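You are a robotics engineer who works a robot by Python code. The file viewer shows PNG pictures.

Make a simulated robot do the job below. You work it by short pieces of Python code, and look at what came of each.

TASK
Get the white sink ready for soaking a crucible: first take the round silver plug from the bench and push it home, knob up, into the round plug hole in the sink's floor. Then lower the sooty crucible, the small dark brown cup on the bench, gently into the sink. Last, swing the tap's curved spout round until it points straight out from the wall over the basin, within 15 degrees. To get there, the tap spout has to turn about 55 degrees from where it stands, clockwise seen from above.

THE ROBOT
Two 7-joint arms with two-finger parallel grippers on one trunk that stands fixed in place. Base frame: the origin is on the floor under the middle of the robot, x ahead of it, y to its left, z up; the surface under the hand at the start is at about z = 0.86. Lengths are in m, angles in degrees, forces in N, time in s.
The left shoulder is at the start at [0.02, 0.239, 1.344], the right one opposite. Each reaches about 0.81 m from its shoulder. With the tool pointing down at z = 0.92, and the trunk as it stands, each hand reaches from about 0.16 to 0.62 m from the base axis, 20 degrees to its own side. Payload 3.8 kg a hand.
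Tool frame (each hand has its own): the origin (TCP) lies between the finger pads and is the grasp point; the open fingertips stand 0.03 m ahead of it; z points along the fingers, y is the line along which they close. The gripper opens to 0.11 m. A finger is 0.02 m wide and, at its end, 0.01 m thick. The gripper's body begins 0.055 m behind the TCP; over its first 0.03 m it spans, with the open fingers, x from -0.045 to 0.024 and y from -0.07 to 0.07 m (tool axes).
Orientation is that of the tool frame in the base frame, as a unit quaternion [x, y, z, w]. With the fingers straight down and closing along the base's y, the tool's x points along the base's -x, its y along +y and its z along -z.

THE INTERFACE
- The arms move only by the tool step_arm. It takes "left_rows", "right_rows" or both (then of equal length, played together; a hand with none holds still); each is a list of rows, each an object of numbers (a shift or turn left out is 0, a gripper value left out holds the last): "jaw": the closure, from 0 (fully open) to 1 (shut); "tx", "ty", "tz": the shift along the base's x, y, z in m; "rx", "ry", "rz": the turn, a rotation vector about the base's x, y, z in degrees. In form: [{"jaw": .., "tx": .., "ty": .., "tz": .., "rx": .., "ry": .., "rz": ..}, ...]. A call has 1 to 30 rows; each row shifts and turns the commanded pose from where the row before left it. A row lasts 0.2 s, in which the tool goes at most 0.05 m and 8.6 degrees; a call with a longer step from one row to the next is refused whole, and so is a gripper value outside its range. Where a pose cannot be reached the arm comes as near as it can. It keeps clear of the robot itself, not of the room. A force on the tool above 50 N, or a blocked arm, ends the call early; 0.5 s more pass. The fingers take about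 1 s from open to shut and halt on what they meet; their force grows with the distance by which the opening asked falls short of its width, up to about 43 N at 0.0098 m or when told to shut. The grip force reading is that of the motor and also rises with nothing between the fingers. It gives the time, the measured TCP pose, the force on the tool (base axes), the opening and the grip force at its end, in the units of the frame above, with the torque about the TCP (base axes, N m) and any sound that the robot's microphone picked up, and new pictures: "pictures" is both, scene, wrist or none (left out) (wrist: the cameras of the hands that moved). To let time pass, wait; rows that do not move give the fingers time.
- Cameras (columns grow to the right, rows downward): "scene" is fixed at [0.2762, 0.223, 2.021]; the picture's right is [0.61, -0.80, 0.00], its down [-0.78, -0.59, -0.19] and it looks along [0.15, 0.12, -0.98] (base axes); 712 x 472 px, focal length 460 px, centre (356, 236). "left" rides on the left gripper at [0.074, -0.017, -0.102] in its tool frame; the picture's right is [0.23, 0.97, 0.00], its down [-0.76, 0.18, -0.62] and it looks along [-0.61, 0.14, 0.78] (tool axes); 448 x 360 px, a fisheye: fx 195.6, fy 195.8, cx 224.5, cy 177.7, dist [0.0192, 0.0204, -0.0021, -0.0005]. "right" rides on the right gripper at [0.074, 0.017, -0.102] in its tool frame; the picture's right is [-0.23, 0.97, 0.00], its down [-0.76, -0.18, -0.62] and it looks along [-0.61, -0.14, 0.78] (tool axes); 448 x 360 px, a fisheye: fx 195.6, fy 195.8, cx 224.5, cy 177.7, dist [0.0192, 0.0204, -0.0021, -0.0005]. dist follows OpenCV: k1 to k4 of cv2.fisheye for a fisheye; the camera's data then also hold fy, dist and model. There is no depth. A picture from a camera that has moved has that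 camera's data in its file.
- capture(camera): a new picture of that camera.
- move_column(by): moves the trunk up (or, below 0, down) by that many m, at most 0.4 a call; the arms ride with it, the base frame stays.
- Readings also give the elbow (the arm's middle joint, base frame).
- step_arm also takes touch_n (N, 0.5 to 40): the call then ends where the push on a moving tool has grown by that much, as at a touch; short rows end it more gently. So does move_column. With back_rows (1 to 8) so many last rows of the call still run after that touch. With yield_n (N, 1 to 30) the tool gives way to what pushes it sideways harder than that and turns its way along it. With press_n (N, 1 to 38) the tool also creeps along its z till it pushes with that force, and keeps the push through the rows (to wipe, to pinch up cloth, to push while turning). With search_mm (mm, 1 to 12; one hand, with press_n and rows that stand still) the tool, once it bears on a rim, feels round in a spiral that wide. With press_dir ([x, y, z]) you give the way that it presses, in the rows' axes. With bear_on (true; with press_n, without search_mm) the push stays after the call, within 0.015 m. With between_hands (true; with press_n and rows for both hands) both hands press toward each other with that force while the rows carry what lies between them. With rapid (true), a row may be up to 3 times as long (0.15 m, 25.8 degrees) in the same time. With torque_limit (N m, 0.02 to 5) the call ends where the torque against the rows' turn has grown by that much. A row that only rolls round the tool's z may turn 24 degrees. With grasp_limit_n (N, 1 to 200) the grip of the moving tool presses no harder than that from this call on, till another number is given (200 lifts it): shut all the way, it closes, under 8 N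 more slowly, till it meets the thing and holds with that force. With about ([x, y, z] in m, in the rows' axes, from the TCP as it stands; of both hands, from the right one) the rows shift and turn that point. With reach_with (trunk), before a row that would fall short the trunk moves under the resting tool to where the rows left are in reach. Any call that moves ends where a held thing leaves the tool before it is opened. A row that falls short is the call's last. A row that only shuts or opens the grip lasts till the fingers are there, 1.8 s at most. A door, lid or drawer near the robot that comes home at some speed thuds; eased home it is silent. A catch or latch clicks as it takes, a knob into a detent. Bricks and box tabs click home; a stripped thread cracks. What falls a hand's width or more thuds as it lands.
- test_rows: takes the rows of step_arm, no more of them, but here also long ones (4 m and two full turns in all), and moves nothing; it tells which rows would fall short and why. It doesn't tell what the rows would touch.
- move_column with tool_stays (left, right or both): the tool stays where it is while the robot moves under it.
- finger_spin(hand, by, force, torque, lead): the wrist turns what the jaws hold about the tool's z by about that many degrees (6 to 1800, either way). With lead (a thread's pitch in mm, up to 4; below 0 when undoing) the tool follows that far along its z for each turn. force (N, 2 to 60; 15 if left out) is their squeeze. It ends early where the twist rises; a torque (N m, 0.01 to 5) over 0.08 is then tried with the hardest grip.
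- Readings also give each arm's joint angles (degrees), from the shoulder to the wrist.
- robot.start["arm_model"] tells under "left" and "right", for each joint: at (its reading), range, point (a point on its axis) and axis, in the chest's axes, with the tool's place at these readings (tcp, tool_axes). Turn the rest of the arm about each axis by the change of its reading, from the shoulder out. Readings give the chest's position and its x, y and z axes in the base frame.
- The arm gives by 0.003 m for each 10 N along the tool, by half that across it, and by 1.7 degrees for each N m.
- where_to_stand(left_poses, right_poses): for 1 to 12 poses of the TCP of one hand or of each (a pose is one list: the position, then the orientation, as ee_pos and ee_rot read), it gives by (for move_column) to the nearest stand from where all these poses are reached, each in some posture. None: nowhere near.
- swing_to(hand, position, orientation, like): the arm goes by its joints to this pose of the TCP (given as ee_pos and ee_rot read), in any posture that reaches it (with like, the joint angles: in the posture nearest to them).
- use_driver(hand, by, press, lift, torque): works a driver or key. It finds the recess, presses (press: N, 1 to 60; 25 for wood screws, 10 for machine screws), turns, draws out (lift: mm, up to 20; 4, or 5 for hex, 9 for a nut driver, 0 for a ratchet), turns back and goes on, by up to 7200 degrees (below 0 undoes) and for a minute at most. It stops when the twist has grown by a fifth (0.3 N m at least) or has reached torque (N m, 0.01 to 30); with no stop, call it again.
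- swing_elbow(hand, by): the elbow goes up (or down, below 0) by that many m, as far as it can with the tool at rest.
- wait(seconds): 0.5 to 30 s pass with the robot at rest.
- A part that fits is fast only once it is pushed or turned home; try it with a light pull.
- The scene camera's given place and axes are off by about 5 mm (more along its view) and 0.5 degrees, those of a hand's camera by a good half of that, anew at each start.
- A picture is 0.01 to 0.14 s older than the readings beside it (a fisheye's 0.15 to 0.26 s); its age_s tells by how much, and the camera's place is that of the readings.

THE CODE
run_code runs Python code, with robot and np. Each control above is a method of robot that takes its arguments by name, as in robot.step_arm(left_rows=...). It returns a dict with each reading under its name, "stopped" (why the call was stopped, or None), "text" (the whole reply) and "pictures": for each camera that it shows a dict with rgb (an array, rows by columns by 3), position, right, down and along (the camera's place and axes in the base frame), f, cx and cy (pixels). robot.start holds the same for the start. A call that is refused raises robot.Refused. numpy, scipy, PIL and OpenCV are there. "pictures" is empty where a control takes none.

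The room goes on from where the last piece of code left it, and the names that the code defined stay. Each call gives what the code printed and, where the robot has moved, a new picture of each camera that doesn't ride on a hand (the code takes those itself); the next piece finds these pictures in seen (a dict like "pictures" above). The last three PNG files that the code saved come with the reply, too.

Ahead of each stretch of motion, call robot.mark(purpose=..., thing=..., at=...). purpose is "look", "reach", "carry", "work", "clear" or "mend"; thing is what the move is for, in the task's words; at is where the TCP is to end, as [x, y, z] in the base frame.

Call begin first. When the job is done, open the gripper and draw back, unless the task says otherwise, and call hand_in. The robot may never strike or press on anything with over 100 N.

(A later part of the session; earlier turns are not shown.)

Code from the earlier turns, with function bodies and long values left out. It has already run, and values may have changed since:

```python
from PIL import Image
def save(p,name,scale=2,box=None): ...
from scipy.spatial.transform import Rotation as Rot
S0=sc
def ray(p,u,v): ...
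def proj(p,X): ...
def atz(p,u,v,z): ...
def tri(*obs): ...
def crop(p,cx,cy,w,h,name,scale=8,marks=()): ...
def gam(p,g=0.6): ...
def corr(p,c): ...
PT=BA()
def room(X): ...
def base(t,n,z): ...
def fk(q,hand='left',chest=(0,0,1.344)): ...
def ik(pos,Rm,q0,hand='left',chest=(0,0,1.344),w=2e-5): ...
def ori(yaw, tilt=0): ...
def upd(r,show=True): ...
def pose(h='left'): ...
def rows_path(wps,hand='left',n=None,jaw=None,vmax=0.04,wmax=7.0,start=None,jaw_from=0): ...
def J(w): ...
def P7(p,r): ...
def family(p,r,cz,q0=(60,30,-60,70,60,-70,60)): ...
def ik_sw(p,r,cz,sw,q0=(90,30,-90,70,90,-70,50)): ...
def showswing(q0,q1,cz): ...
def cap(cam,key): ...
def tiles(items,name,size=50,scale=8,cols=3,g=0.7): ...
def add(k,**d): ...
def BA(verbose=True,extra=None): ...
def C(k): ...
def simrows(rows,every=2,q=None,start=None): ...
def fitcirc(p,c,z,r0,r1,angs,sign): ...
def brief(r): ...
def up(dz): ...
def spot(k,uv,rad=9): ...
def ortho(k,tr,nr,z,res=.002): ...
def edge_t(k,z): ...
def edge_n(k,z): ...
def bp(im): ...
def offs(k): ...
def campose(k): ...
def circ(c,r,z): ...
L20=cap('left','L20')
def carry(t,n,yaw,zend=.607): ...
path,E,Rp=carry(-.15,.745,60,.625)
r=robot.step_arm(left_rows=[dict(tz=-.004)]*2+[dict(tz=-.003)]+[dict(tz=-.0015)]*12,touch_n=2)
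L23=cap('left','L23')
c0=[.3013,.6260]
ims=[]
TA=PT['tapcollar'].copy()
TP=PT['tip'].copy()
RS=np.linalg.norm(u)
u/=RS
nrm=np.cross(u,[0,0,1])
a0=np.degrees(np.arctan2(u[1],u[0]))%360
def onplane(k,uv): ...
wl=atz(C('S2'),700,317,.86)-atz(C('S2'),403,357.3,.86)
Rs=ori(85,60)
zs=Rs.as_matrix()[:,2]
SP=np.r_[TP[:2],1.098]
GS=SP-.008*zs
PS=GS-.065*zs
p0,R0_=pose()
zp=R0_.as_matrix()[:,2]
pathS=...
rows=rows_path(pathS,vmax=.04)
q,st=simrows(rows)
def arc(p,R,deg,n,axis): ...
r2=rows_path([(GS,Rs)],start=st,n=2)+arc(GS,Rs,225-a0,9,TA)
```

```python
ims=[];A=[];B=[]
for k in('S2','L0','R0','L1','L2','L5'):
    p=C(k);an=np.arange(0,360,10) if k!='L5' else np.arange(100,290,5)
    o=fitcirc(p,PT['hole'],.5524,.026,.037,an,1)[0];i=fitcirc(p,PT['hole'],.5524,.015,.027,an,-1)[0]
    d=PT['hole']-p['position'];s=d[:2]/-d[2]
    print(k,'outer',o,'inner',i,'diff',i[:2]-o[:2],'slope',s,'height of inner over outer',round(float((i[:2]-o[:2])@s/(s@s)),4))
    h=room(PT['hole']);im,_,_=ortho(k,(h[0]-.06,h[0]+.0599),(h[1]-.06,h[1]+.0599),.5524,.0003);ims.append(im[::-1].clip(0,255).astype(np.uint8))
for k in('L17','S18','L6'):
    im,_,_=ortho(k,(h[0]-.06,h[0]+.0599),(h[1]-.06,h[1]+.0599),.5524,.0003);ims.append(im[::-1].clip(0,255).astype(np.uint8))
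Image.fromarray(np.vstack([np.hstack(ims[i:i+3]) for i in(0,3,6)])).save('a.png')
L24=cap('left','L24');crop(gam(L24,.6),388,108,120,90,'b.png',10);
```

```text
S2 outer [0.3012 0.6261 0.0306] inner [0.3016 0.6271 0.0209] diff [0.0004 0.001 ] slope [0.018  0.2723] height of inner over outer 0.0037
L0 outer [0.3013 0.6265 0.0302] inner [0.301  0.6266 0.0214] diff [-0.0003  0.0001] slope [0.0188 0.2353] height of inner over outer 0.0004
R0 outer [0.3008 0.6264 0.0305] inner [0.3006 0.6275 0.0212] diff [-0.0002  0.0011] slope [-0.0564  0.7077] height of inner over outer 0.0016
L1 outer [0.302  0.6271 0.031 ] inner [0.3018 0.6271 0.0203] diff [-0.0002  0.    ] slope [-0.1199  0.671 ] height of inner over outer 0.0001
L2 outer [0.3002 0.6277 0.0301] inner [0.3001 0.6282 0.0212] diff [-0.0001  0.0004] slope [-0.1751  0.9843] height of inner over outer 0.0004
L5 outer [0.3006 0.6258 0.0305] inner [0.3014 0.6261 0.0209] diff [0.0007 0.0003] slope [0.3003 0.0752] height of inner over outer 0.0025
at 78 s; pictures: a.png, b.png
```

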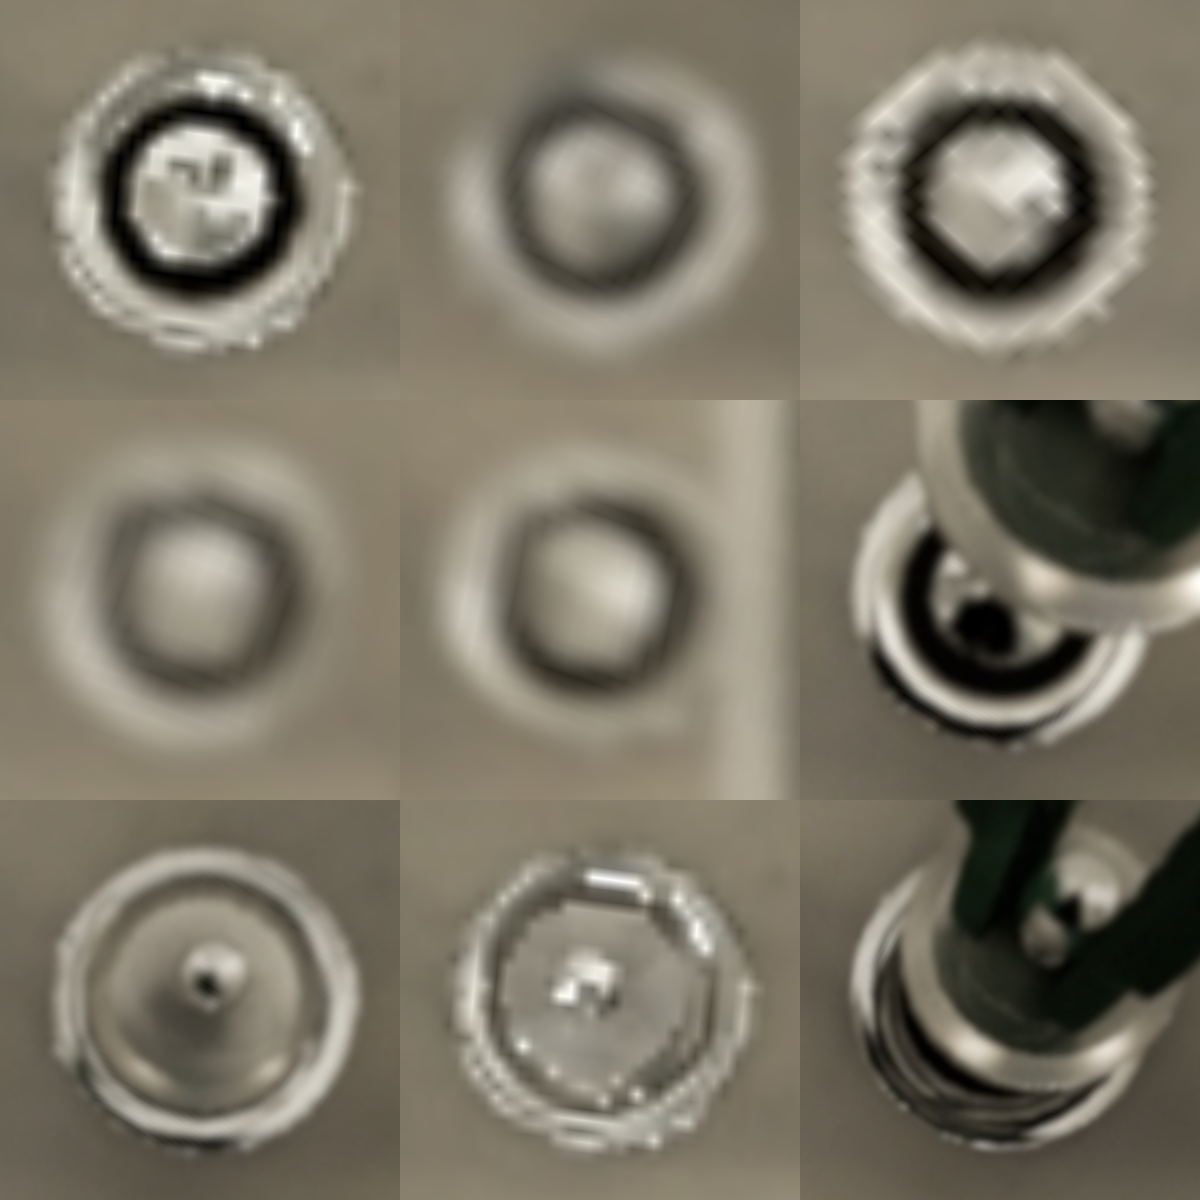

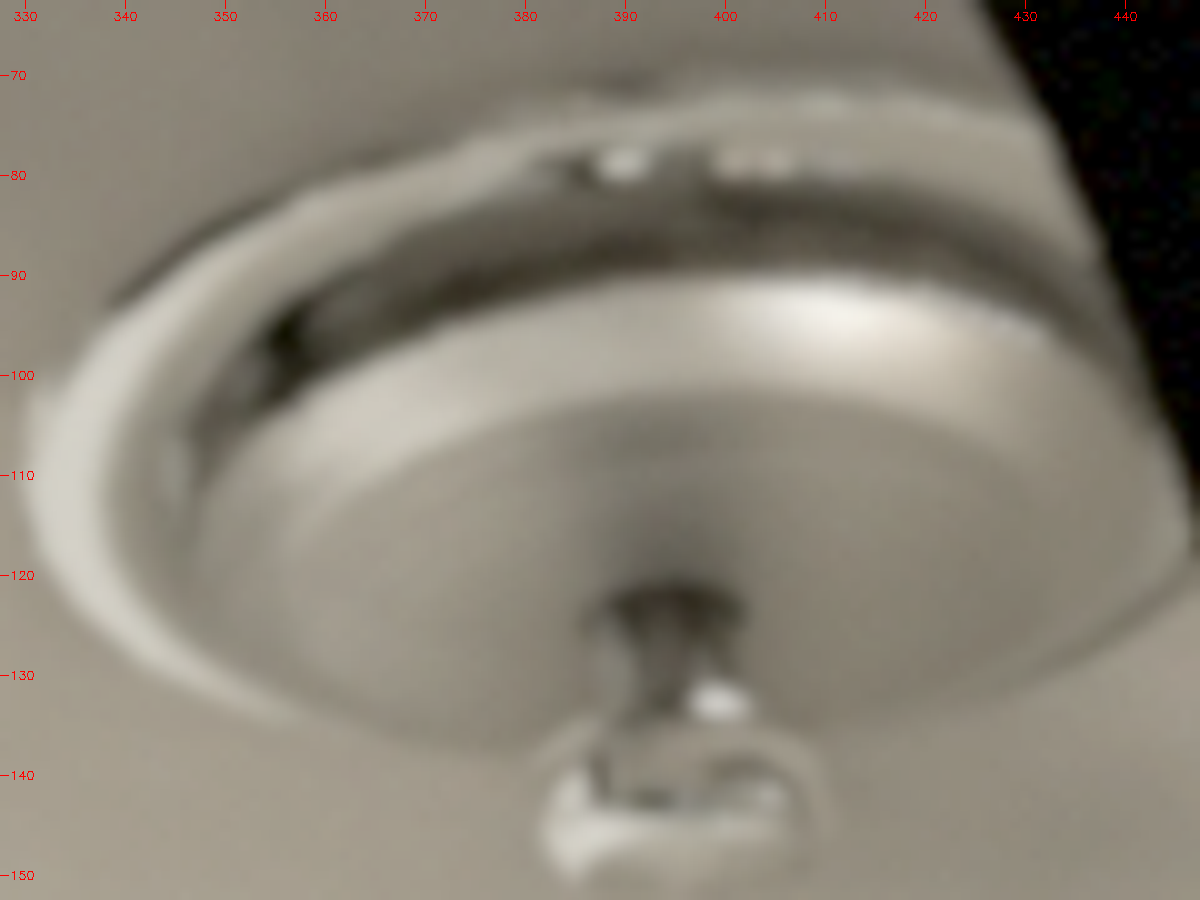

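```python
Rs=ori(80,70);zs=Rs.as_matrix()[:,2];SP=np.r_[TP[:2],1.098];GS=SP-.008*zs;PS=GS-.065*zs
p0,R0_=pose();zp=R0_.as_matrix()[:,2];B=p0-.05*zp+[0,0,.008]
robot.mark(purpose='clear',thing='sooty crucible',at=[float(x) for x in B])
r=robot.step_arm(left_rows=[dict(jaw=J(.066))]+rows_path([(B,None)],vmax=.025));brief(r)
L25=cap('left','L25');save(gam(L25,.8),'l.png',2)
pathS=[(base(-.13,.685,.78),Rp),(base(-.105,.70,.95),ori(66,52)),(base(-.06,.73,1.07),ori(76,65)),(PS,Rs)]
rows=rows_path(pathS,vmax=.04);q,st=simrows(rows,3)
r2=rows_path([(GS,Rs)],start=st,n=2)+arc(GS,Rs,225-a0,9,TA);simrows(r2,3,q=q,start=st);print(len(rows+r2),robot.test_rows(left_rows=rows+r2)['text'])
```

```text
time: 79.7
left_ee_pos: [0.3937, 0.5906, 0.6455]
left_ee_rot: [-0.464, 0.8, 0.194, 0.328]
left_force: [0.3, 0.2, 0.0]
left_torque: [0.01, 0.01, 0.01]
left_gripper_width: 0.066
left_grasp_force: 0.0
left_joint angles: [60.5, 68.8, -110.2, 86.5, 20.3, -55.7, 125.5]
left_elbow: [0.1376, 0.5271, 1.0087]
chest position: [-0.0002, 0.0005, 1.0845]
0 [-0.138  0.695  0.658] [  62.   70. -110.   89.   21.  -57.  124.] 0.0 elbow [-0.283  0.472  1.012]
3 [-0.131  0.686  0.761] [  72.   82. -105.  106.   27.  -68.  112.] 0.0 elbow [-0.329  0.455  1.054]
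6 [-0.119  0.69   0.877] [ 82.  86. -97. 114.  34. -83. 102.] 0.0 elbow [-0.344  0.446  1.073]
9 [-0.093  0.707  0.989] [  92.   79.  -90.  111.   35. -100.   95.] 0.0 elbow [-0.312  0.467  1.087]
12 [-0.05   0.74   1.092] [ 100.   64.  -89.   95.   26. -111.   88.] 0.0 elbow [-0.234  0.496  1.115]
14 [-0.035  0.759  1.123] [ 103.   58.  -90.   86.   23. -111.   85.] 0.0 elbow [-0.203  0.501  1.127]
0 [-0.052  0.784  1.112] [ 102.   59.  -91.   82.   23. -105.   85.] 0.0 elbow [-0.21   0.5    1.122]
3 [-0.087  0.788  1.101] [101.  69. -91.  91.  23. -97.  82.] 0.0 elbow [-0.263  0.487  1.112]
6 [-0.155  0.743  1.101] [104.  95. -88. 113.  31. -76.  68.] 0.0 elbow [-0.385  0.411  1.085]
9 [-0.225  0.728  1.101] [105. 113. -84. 111.  57. -48.  34.] 0.0 elbow [-0.442  0.332  1.061]
10 [-0.234  0.728  1.101] [105. 115. -84. 109.  63. -46.  28.] 0.0 elbow [-0.445  0.325  1.059]
26 every row is in reach
at 80 s; pictures: scene, l.png
```

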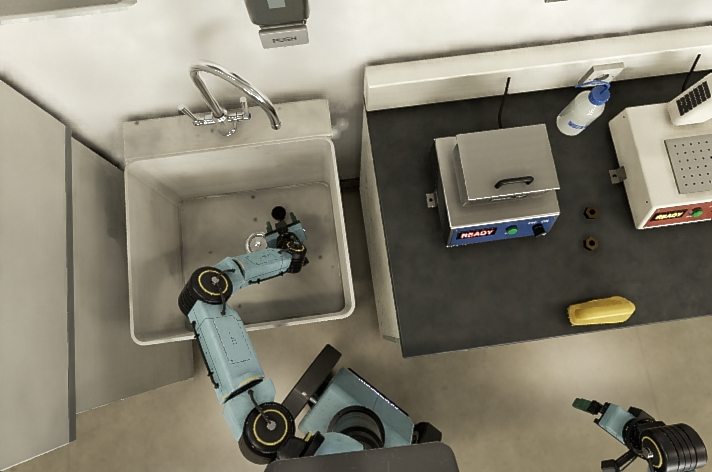

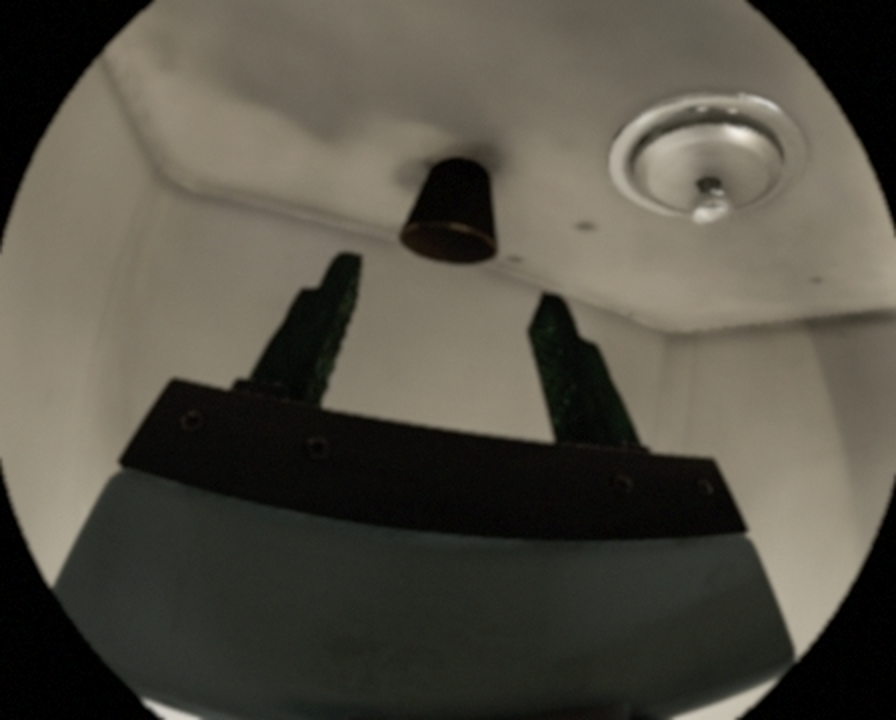

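```python
robot.mark(purpose='reach',thing="tap's curved spout",at=[float(x) for x in GS])
r=robot.step_arm(left_rows=rows);brief(r)
import time;time.sleep(.3)
L26=cap('left','L26');p=C('L26');uv=proj(p,SP)
crop(p,225,130,260,200,'a.png',5,marks=[uv,proj(p,TP),proj(p,TA),proj(p,np.r_[TA[:2],1.08]),proj(p,PT['blue'])]);print(uv,proj(p,TP),proj(p,np.r_[TA[:2],1.08]))
```

```text
time: 83.1
left_ee_pos: [0.5142, 0.5601, 1.1223]
left_ee_rot: [-0.527, 0.628, 0.367, 0.44]
left_force: [-2.0, -0.8, -1.3]
left_torque: [-0.02, -0.03, 0.03]
left_gripper_width: 0.066
left_grasp_force: 0.1
left_joint angles: [103.2, 57.8, -90.9, 85.5, 23.8, -110.5, 85.8]
left_elbow: [0.2115, 0.4975, 1.1292]
chest position: [-0.0001, 0.0004, 1.0847]
[230.0514 127.6372] [236.6351  97.9157] [253.832  118.2359]
at 83 s; pictures: scene, a.png
```

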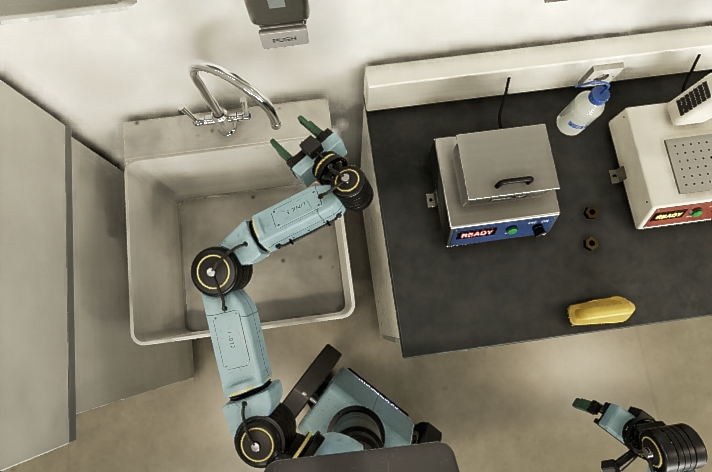

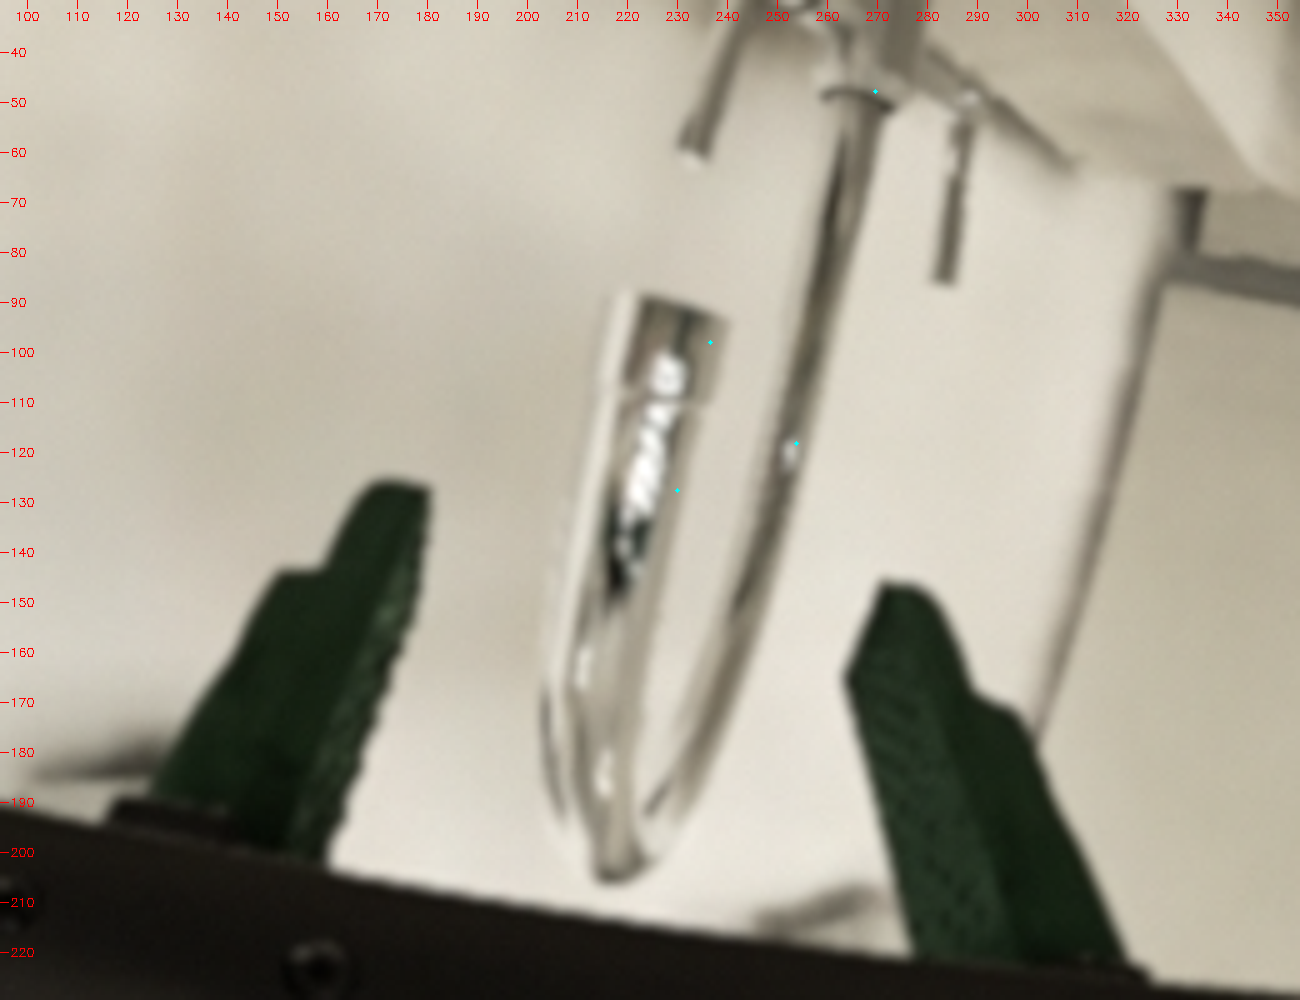

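```python
L27=cap('left','L27');p=C('L27');uv=proj(p,SP);print(L26['position'],L27['position'],L26['along'],L27['along'],L27['age_s'])
crop(p,245,105,130,160,'a.png',7,marks=[uv,proj(p,TP),proj(p,TA),proj(p,np.r_[TA[:2],1.08])]);print(uv,proj(p,TP),proj(p,TA),proj(p,np.r_[TA[:2],1.08]))
S27=cap('scene','S27');pp,RR=pose()
crop(S27,290,135,90,70,'b.png',12,marks=[proj(C('S27'),pp+RR.apply([x,y,.03])) for x in(-.01,.01) for y in(-.043,-.033,.033,.043)]+[proj(C('S27'),TP),proj(C('S27'),SP)]);
```

```text
[0.5118 0.4377 1.0877] [0.5118 0.4377 1.0877] [0.0243 0.9528 0.3028] [0.0243 0.9528 0.3028] 0.194
[230.0514 127.6372] [236.6351  97.9157] [269.6293  47.8813] [253.832  118.2359]
at 83 s; pictures: a.png, b.png
```

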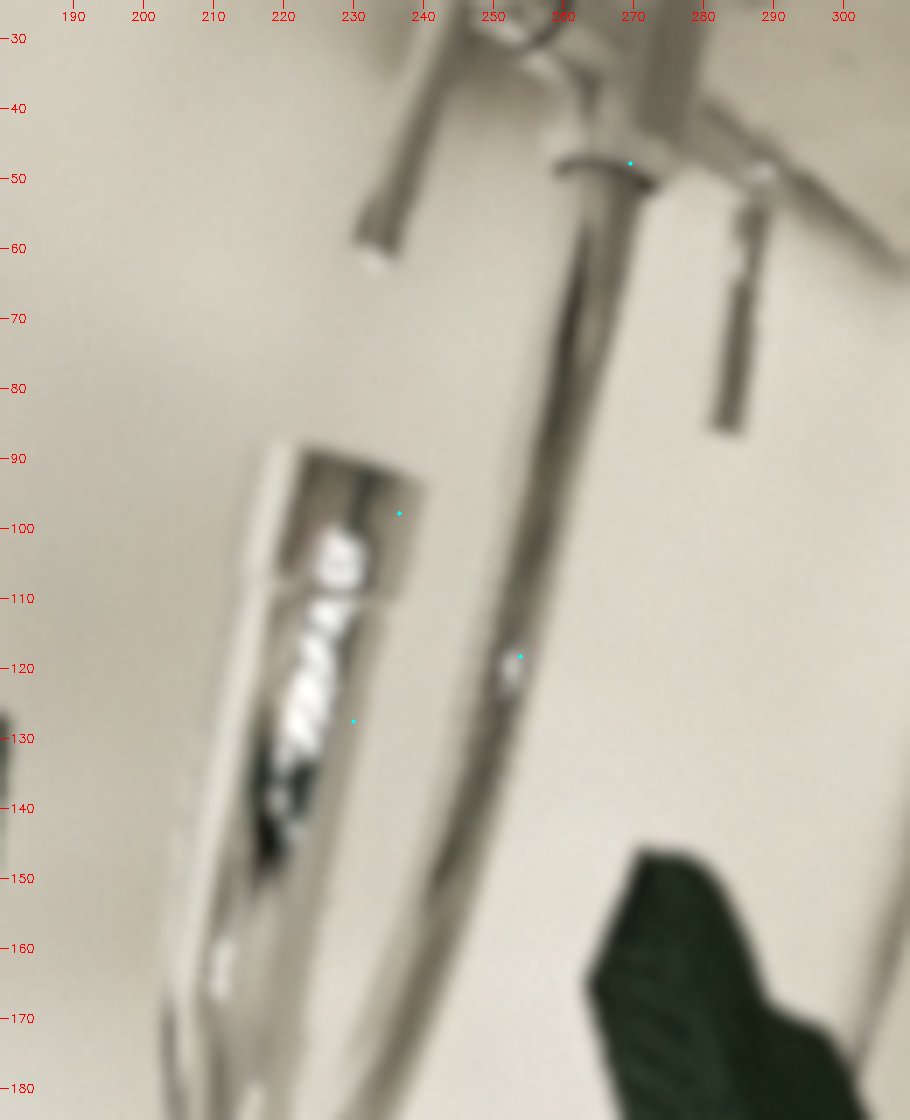

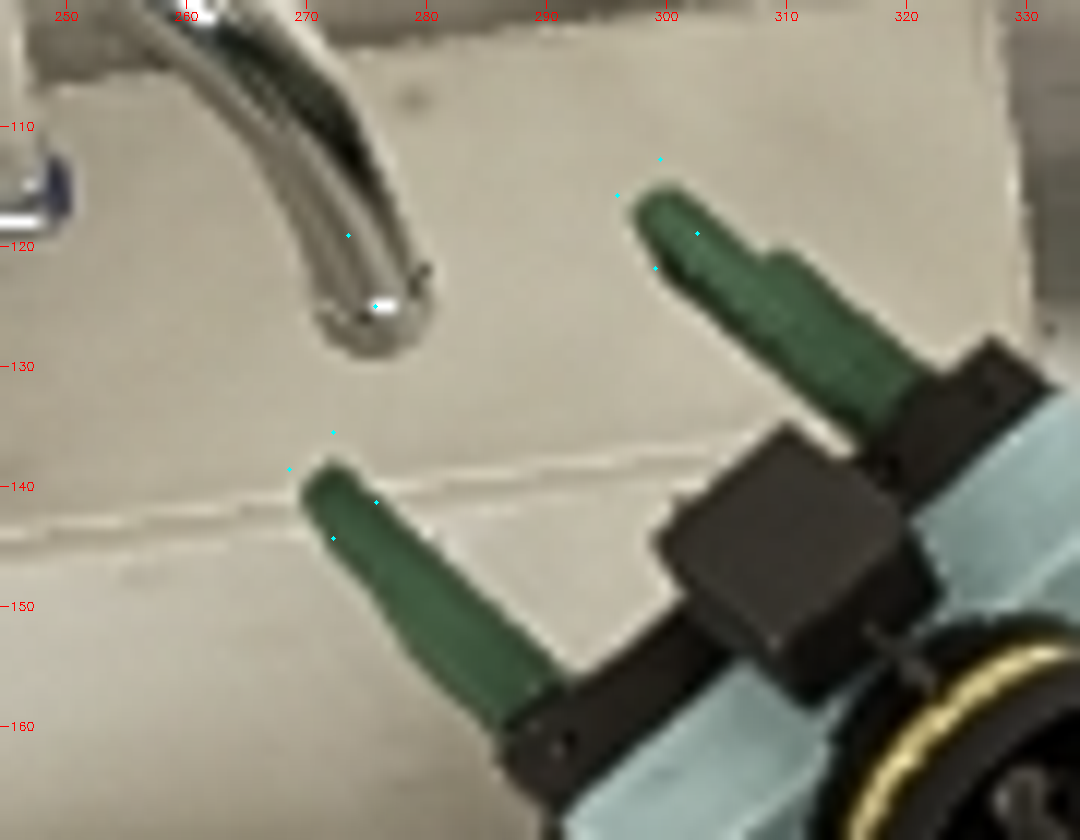

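```python
def onray(o,d,X): return o+d*((X-o)@d)
t1=tri((C('L27'),229.3,90.5),(C('S27'),275.7,124.5-1.3));print(t1)
TP2=onray(*ray(C('L27'),229.3,90.5),t1[0]);print(TP2,TP2-TP)
t2=tri((C('L27'),266,49.5),(C('S27'),218.3,113-1.3));print(t2)
TA2=onray(*ray(C('L27'),266,49.5),t2[0]);print(TA2,TA2-TA,np.linalg.norm((TP2-TA2)[:2]),np.degrees(np.arctan2(*(TP2-TA2)[1::-1]))%360)
SP=np.r_[TP2[:2],1.098];GS=SP-.008*zs
robot.mark(purpose='reach',thing="tap's curved spout",at=[float(x) for x in GS])
r=robot.step_arm(left_rows=rows_path([(GS,Rs)],vmax=.02,jaw=J(.048)));brief(r)
time.sleep(.3)
L28=cap('left','L28');p=C('L28');pp,RR=pose()
crop(p,225,140,200,160,'a.png',5,marks=[proj(p,pp+RR.apply([0,0,.008]))]);
S28=cap('scene','S28');crop(S28,280,125,90,70,'b.png',10);
```

```text
(array([0.5309, 0.6342, 1.0616]), [0.002, 0.002])
[0.5328 0.6341 1.062 ] [ 0.009   0.0057 -0.0064]
(array([0.4989, 0.8224, 0.9387]), [0.002, 0.002])
[0.5007 0.8227 0.9392] [ 0.0062 -0.0001  0.0053] 0.19130679044643212 279.64745342878336
time: 84.8
left_ee_pos: [0.5291, 0.626, 1.1018]
left_ee_rot: [-0.525, 0.629, 0.367, 0.44]
left_force: [-0.4, -0.4, 0.0]
left_torque: [-0.02, 0.01, 0.01]
left_gripper_width: 0.0479
left_grasp_force: 0.2
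left_joint angles: [99.9, 59.4, -90.3, 74.8, 21.9, -98.1, 83.1]
left_elbow: [0.2077, 0.5008, 1.1171]
chest position: [-0.0002, 0.0005, 1.0847]
at 85 s; pictures: scene, a.png, b.png
```

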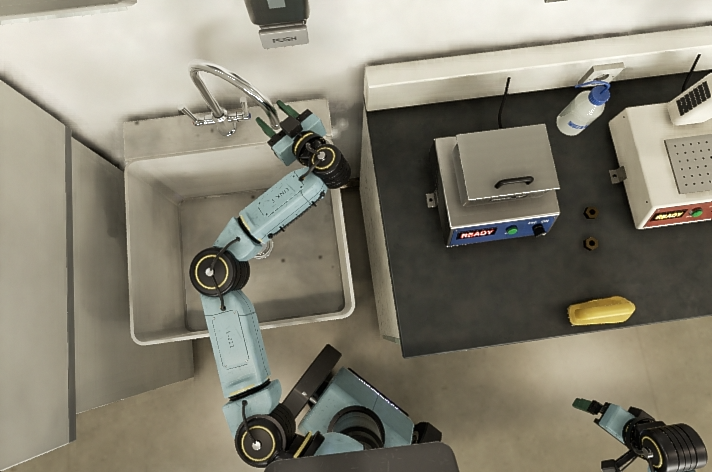

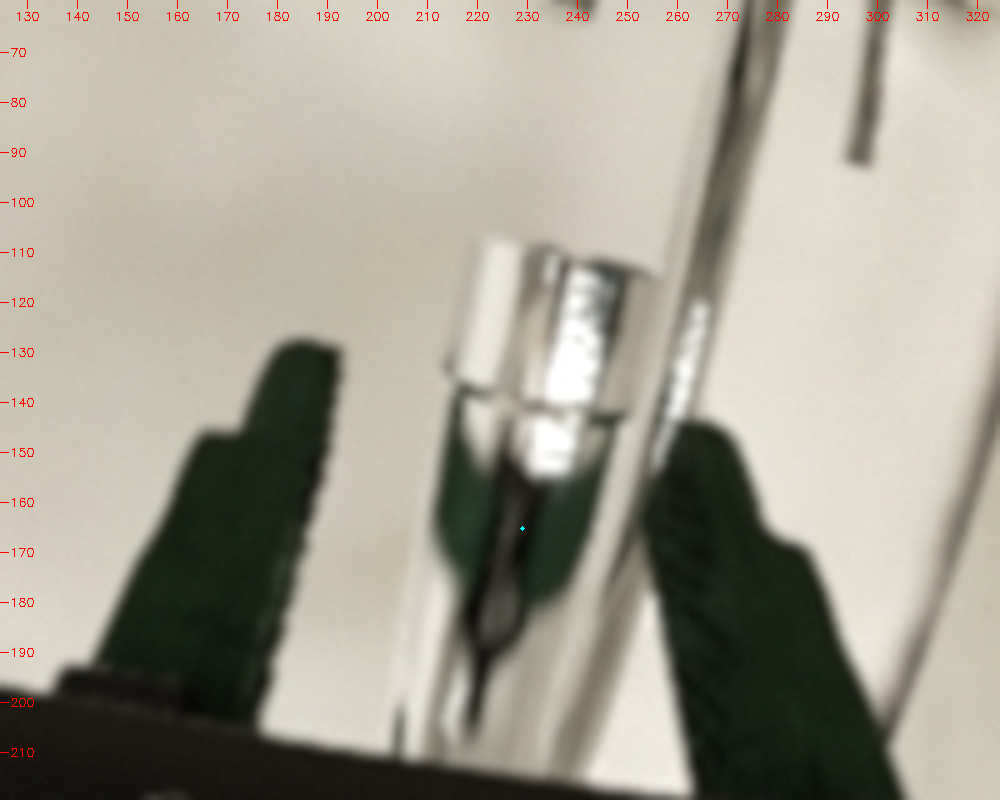

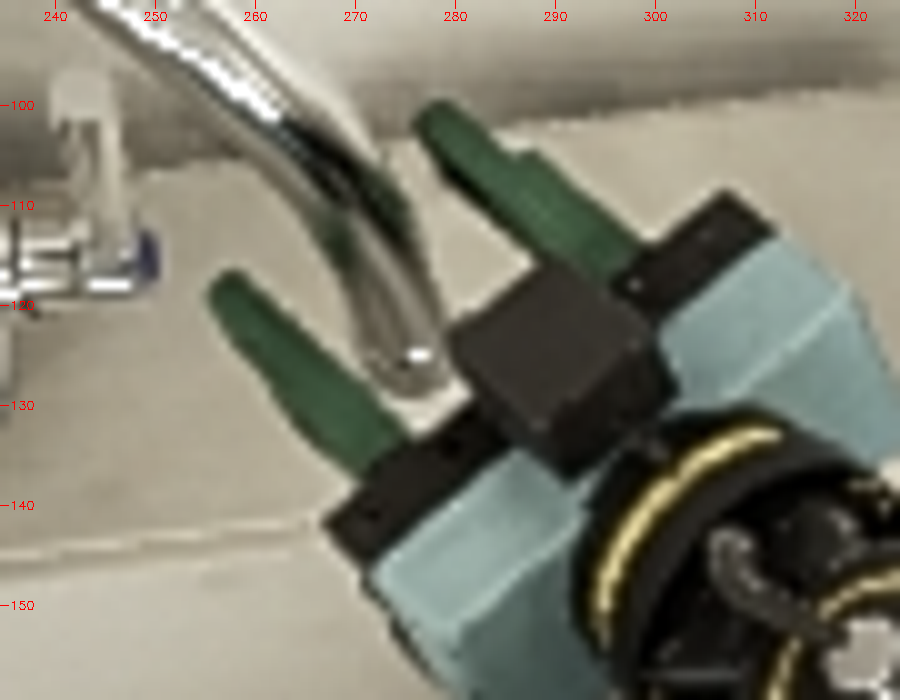

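```python
print(tri((C('L27'),229.3,90.5),(C('L28'),238,111)))
AXS=np.array([.4985,.8225])
r=robot.step_arm(left_rows=[dict(jaw=1)],grasp_limit_n=12);brief(r)
pp,RR=pose();endp=np.r_[AXS,pp[2]]+Rot.from_euler('z',-54,degrees=True).apply(pp-np.r_[AXS,pp[2]])
robot.mark(purpose='work',thing="tap's curved spout",at=[float(x) for x in endp])
r=robot.step_arm(left_rows=arc(pp,RR,-22,7,AXS));brief(r)
```

```text
(array([0.5323, 0.6295, 1.0626]), [0.0, 0.0])
time: 86.9
left_ee_pos: [0.5286, 0.6264, 1.1019]
left_ee_rot: [-0.525, 0.629, 0.367, 0.441]
left_force: [0.9, -0.5, 0.6]
left_mean force: [0.11, -0.14, -0.02]
left_torque: [0.0, 0.0, -0.02]
left_gripper_width: 0.0228
left_grasp_force: 13.9
left_joint angles: [99.9, 59.5, -90.2, 74.9, 21.8, -98.0, 83.0]
left_elbow: [0.2076, 0.504, 1.1164]
chest position: [-0.0003, 0.0005, 1.0847]
time: 88.8
left_ee_pos: [0.4557, 0.6273, 1.1015]
left_ee_rot: [-0.393, 0.717, 0.277, 0.505]
left_force: [-0.3, -3.0, 0.5]
left_torque: [-0.01, 0.01, -0.12]
left_gripper_width: 0.0228
left_grasp_force: 13.9
left_joint angles: [100.2, 84.4, -86.6, 105.5, 26.5, -84.4, 74.2]
left_elbow: [0.0781, 0.5585, 1.0954]
chest position: [0.0008, -0.0007, 1.0846]
at 89 s; pictures: scene
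```

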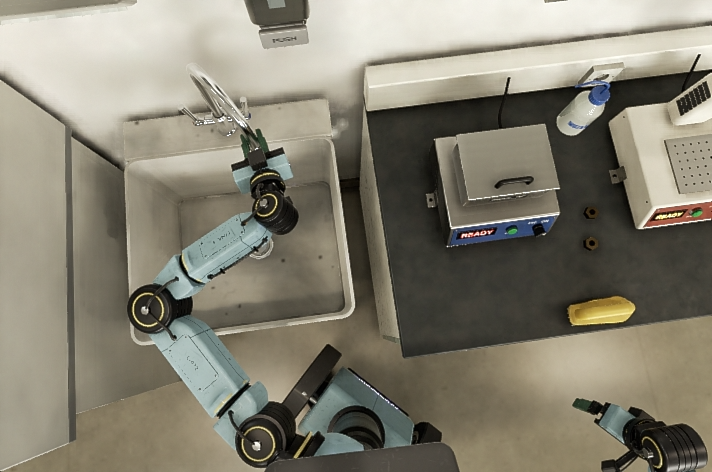

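```python
pp,RR=pose()
r=robot.step_arm(left_rows=arc(pp,RR,-32.3,9,AXS+[-.001,0]));brief(r)
S29=cap('scene','S29');p=C('S29')
prof=[(0,1.03),(0,1.105),(.0115,1.151),(.0433,1.189),(.0974,1.21),(.151,1.198),(.184,1.17),(.196,1.12),(.196,1.068)]
def sp(a): 
    d=np.array([np.cos(np.radians(a)),np.sin(np.radians(a))]);return [proj(p,np.r_[TA[:2]+rr*d,z]) for rr,z in prof]
crop(S29,215,125,120,140,'a.png',7,marks=sp(225)+[sp(210)[-1],sp(240)[-1]]);
```

```text
time: 91.0
left_ee_pos: [0.3562, 0.6816, 1.1019]
left_ee_rot: [-0.18, 0.799, 0.126, 0.56]
left_force: [-0.9, -3.1, 0.0]
left_torque: [-0.02, 0.05, -0.13]
left_gripper_width: 0.0228
left_grasp_force: 13.7
left_joint angles: [104.6, 113.5, -83.6, 107.6, 64.2, -44.7, 26.1]
left_elbow: [-0.0786, 0.5469, 1.0607]
chest position: [-0.001, -0.0001, 1.0836]
at 91 s; pictures: scene, a.png
```

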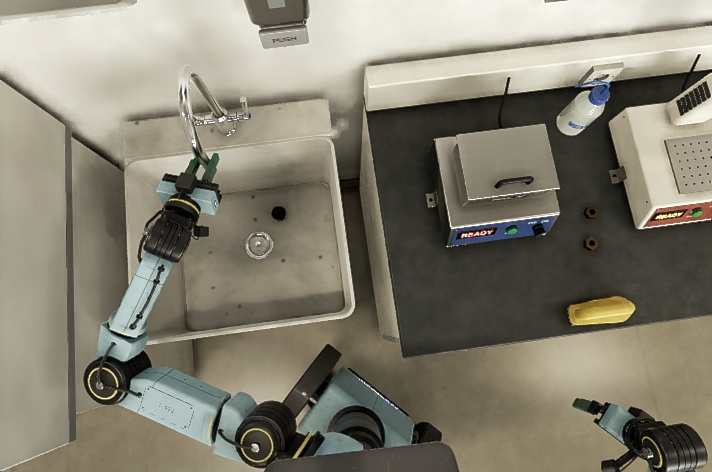

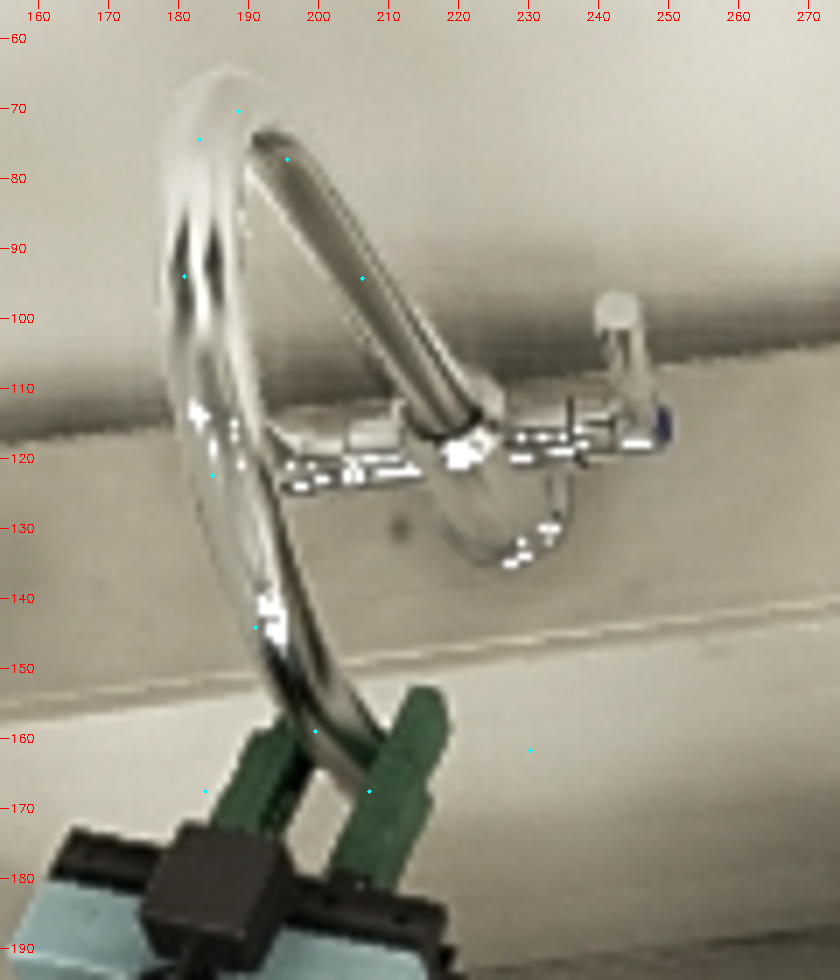

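```python
pp,RR=pose();F=pp-.11*RR.as_matrix()[:,2]
rows=[dict(jaw=J(.05))]+rows_path([(F,None)],vmax=.03,jaw=0,jaw_from=1)
simrows(rows);t=robot.test_rows(left_rows=rows)['text'];print(t)
if t.startswith('every'):
    robot.mark(purpose='clear',thing="tap's curved spout",at=[float(x) for x in F])
    r=robot.step_arm(left_rows=rows);brief(r)
    time.sleep(.5)
    S30=cap('scene','S30');p=C('S30')
    crop(S30,240,165,170,220,'a.png',5,marks=sp(225)+[sp(210)[-1],sp(240)[-1]])
    d=np.abs(S30['rgb'].astype(int)-S0['rgb'].astype(int)).clip(0,85)*3;save(d.astype(np.uint8),'b.png',2)
    L30=cap('left','L30');save(L30,'l.png',2)
```

```text
0 [-0.23   0.734  1.102] [105. 113. -84. 108.  64. -45.  26.] 0.0 elbow [-0.442  0.331  1.061]
2 [-0.239  0.709  1.111] [105. 117. -81. 112.  66. -48.  25.] 0.0 elbow [-0.45   0.313  1.057]
4 [-0.256  0.661  1.13 ] [106. 124. -75. 119.  71. -53.  23.] 0.0 elbow [-0.463  0.277  1.048]
6 [-0.265  0.636  1.139] [106. 127. -72. 122.  74. -56.  22.] 0.0 elbow [-0.467  0.26   1.044]
every row is in reach
time: 93.0
left_ee_pos: [0.2637, 0.6382, 1.1385]
left_ee_rot: [-0.18, 0.798, 0.128, 0.561]
left_force: [0.6, 0.1, -0.7]
left_torque: [-0.02, -0.01, -0.02]
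left_gripper_width: 0.1099
left_grasp_force: 0.0
left_joint angles: [106.0, 127.0, -71.9, 121.9, 73.9, -55.0, 22.2]
left_elbow: [-0.1481, 0.5101, 1.0437]
chest position: [0.0004, -0.0001, 1.0843]
at 93 s; pictures: scene, a.png, b.png, l.png
```

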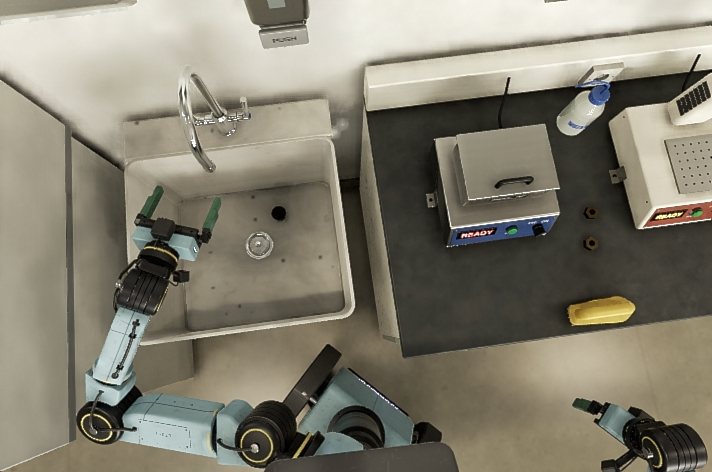

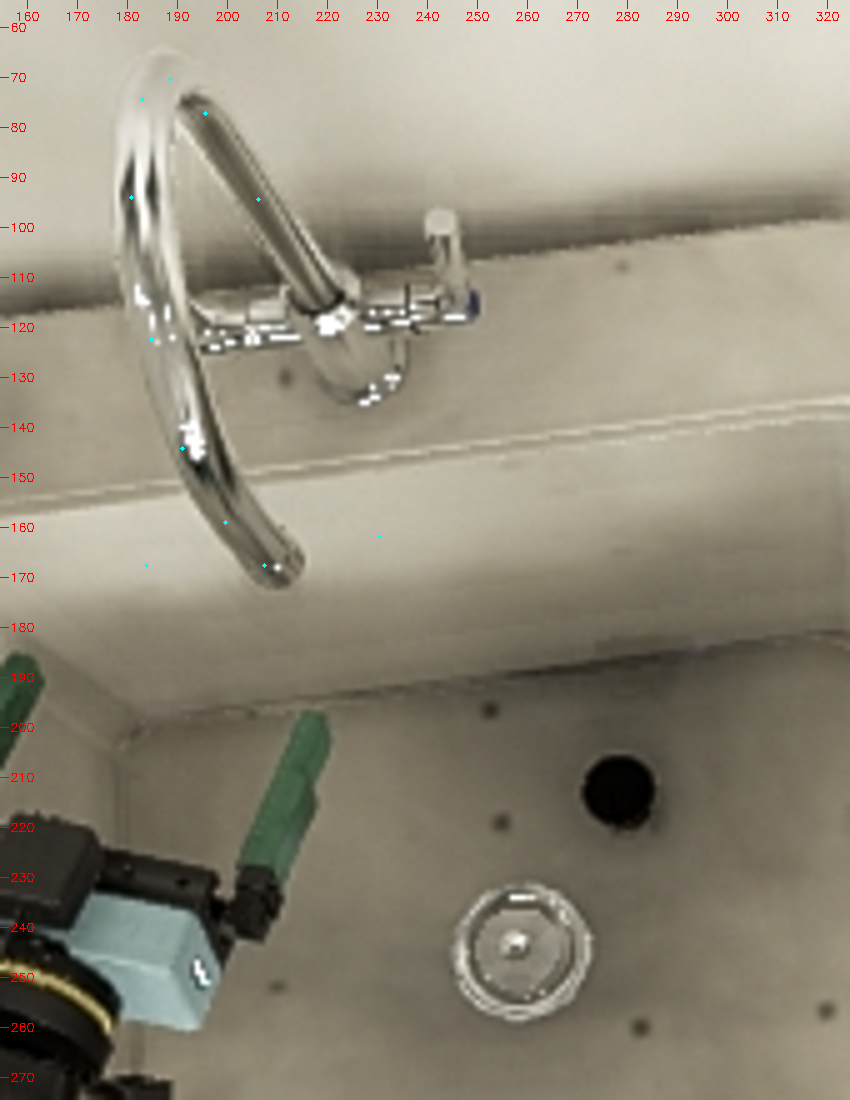

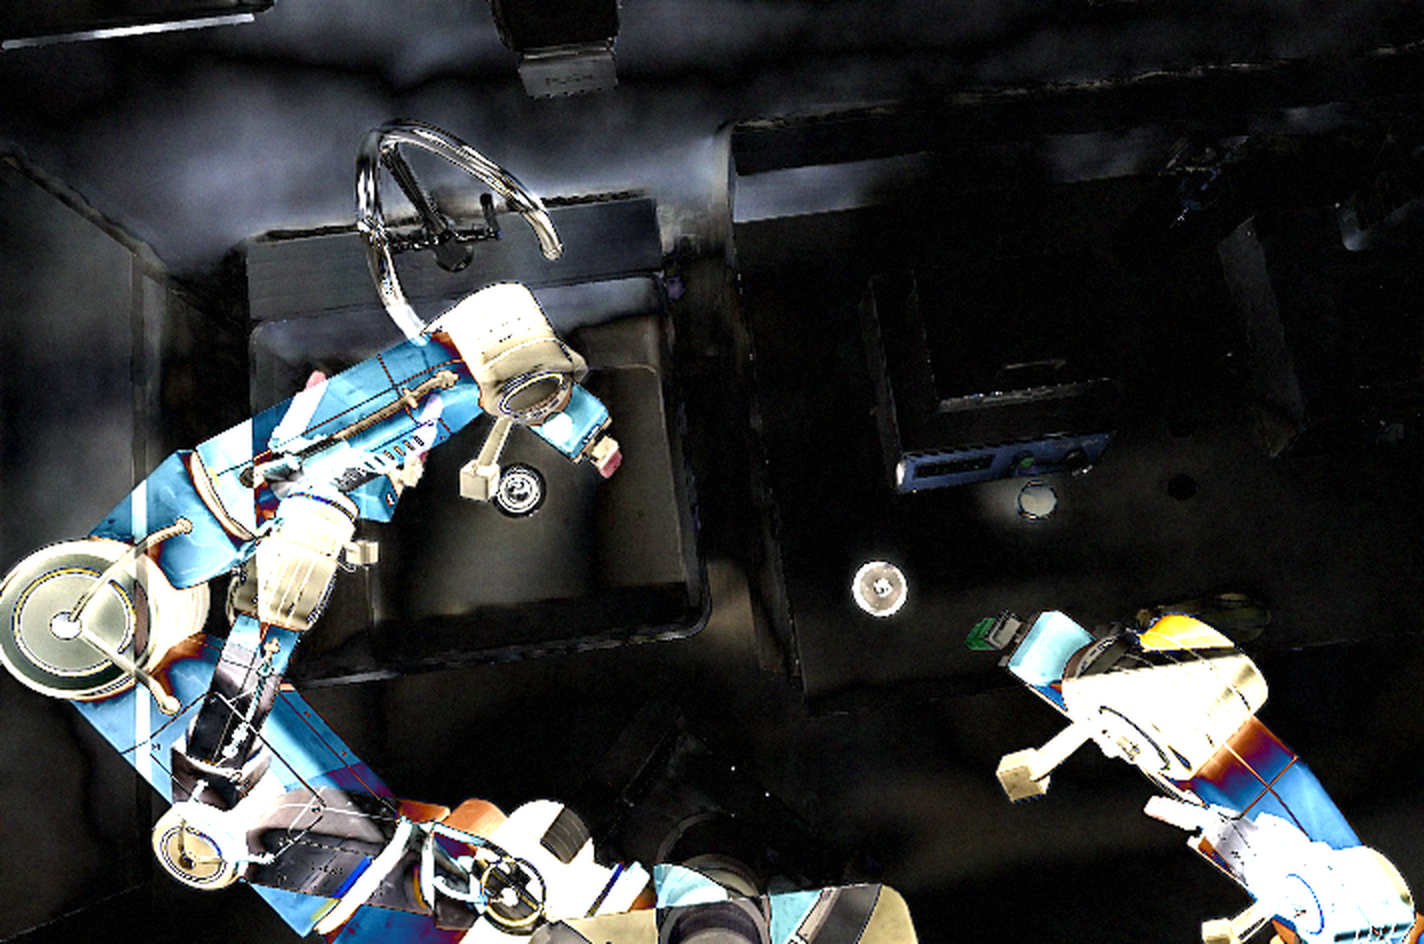

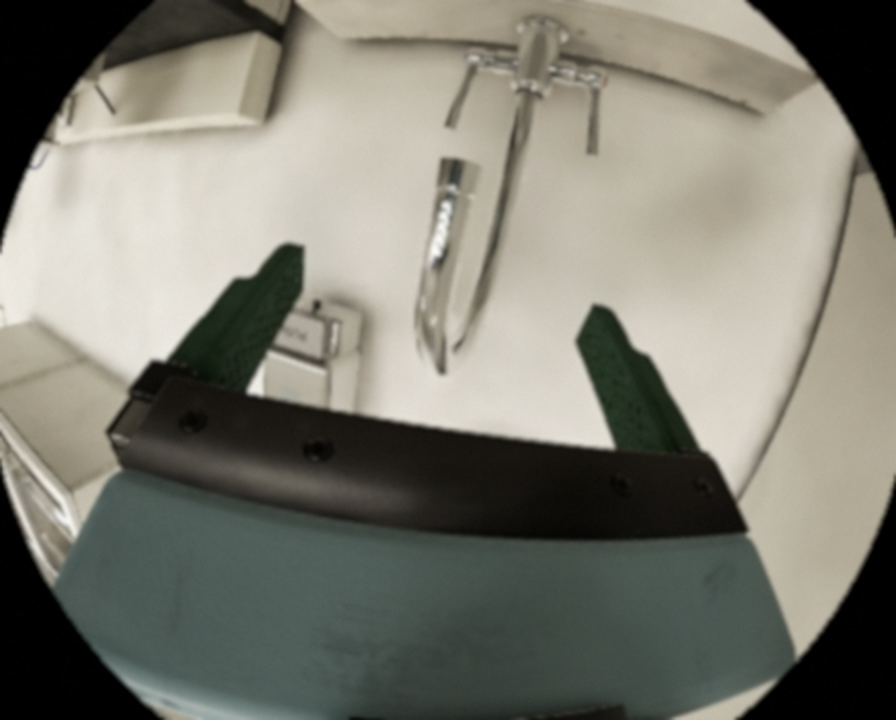

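Request:
hand_in()

```text
Handed in.
```

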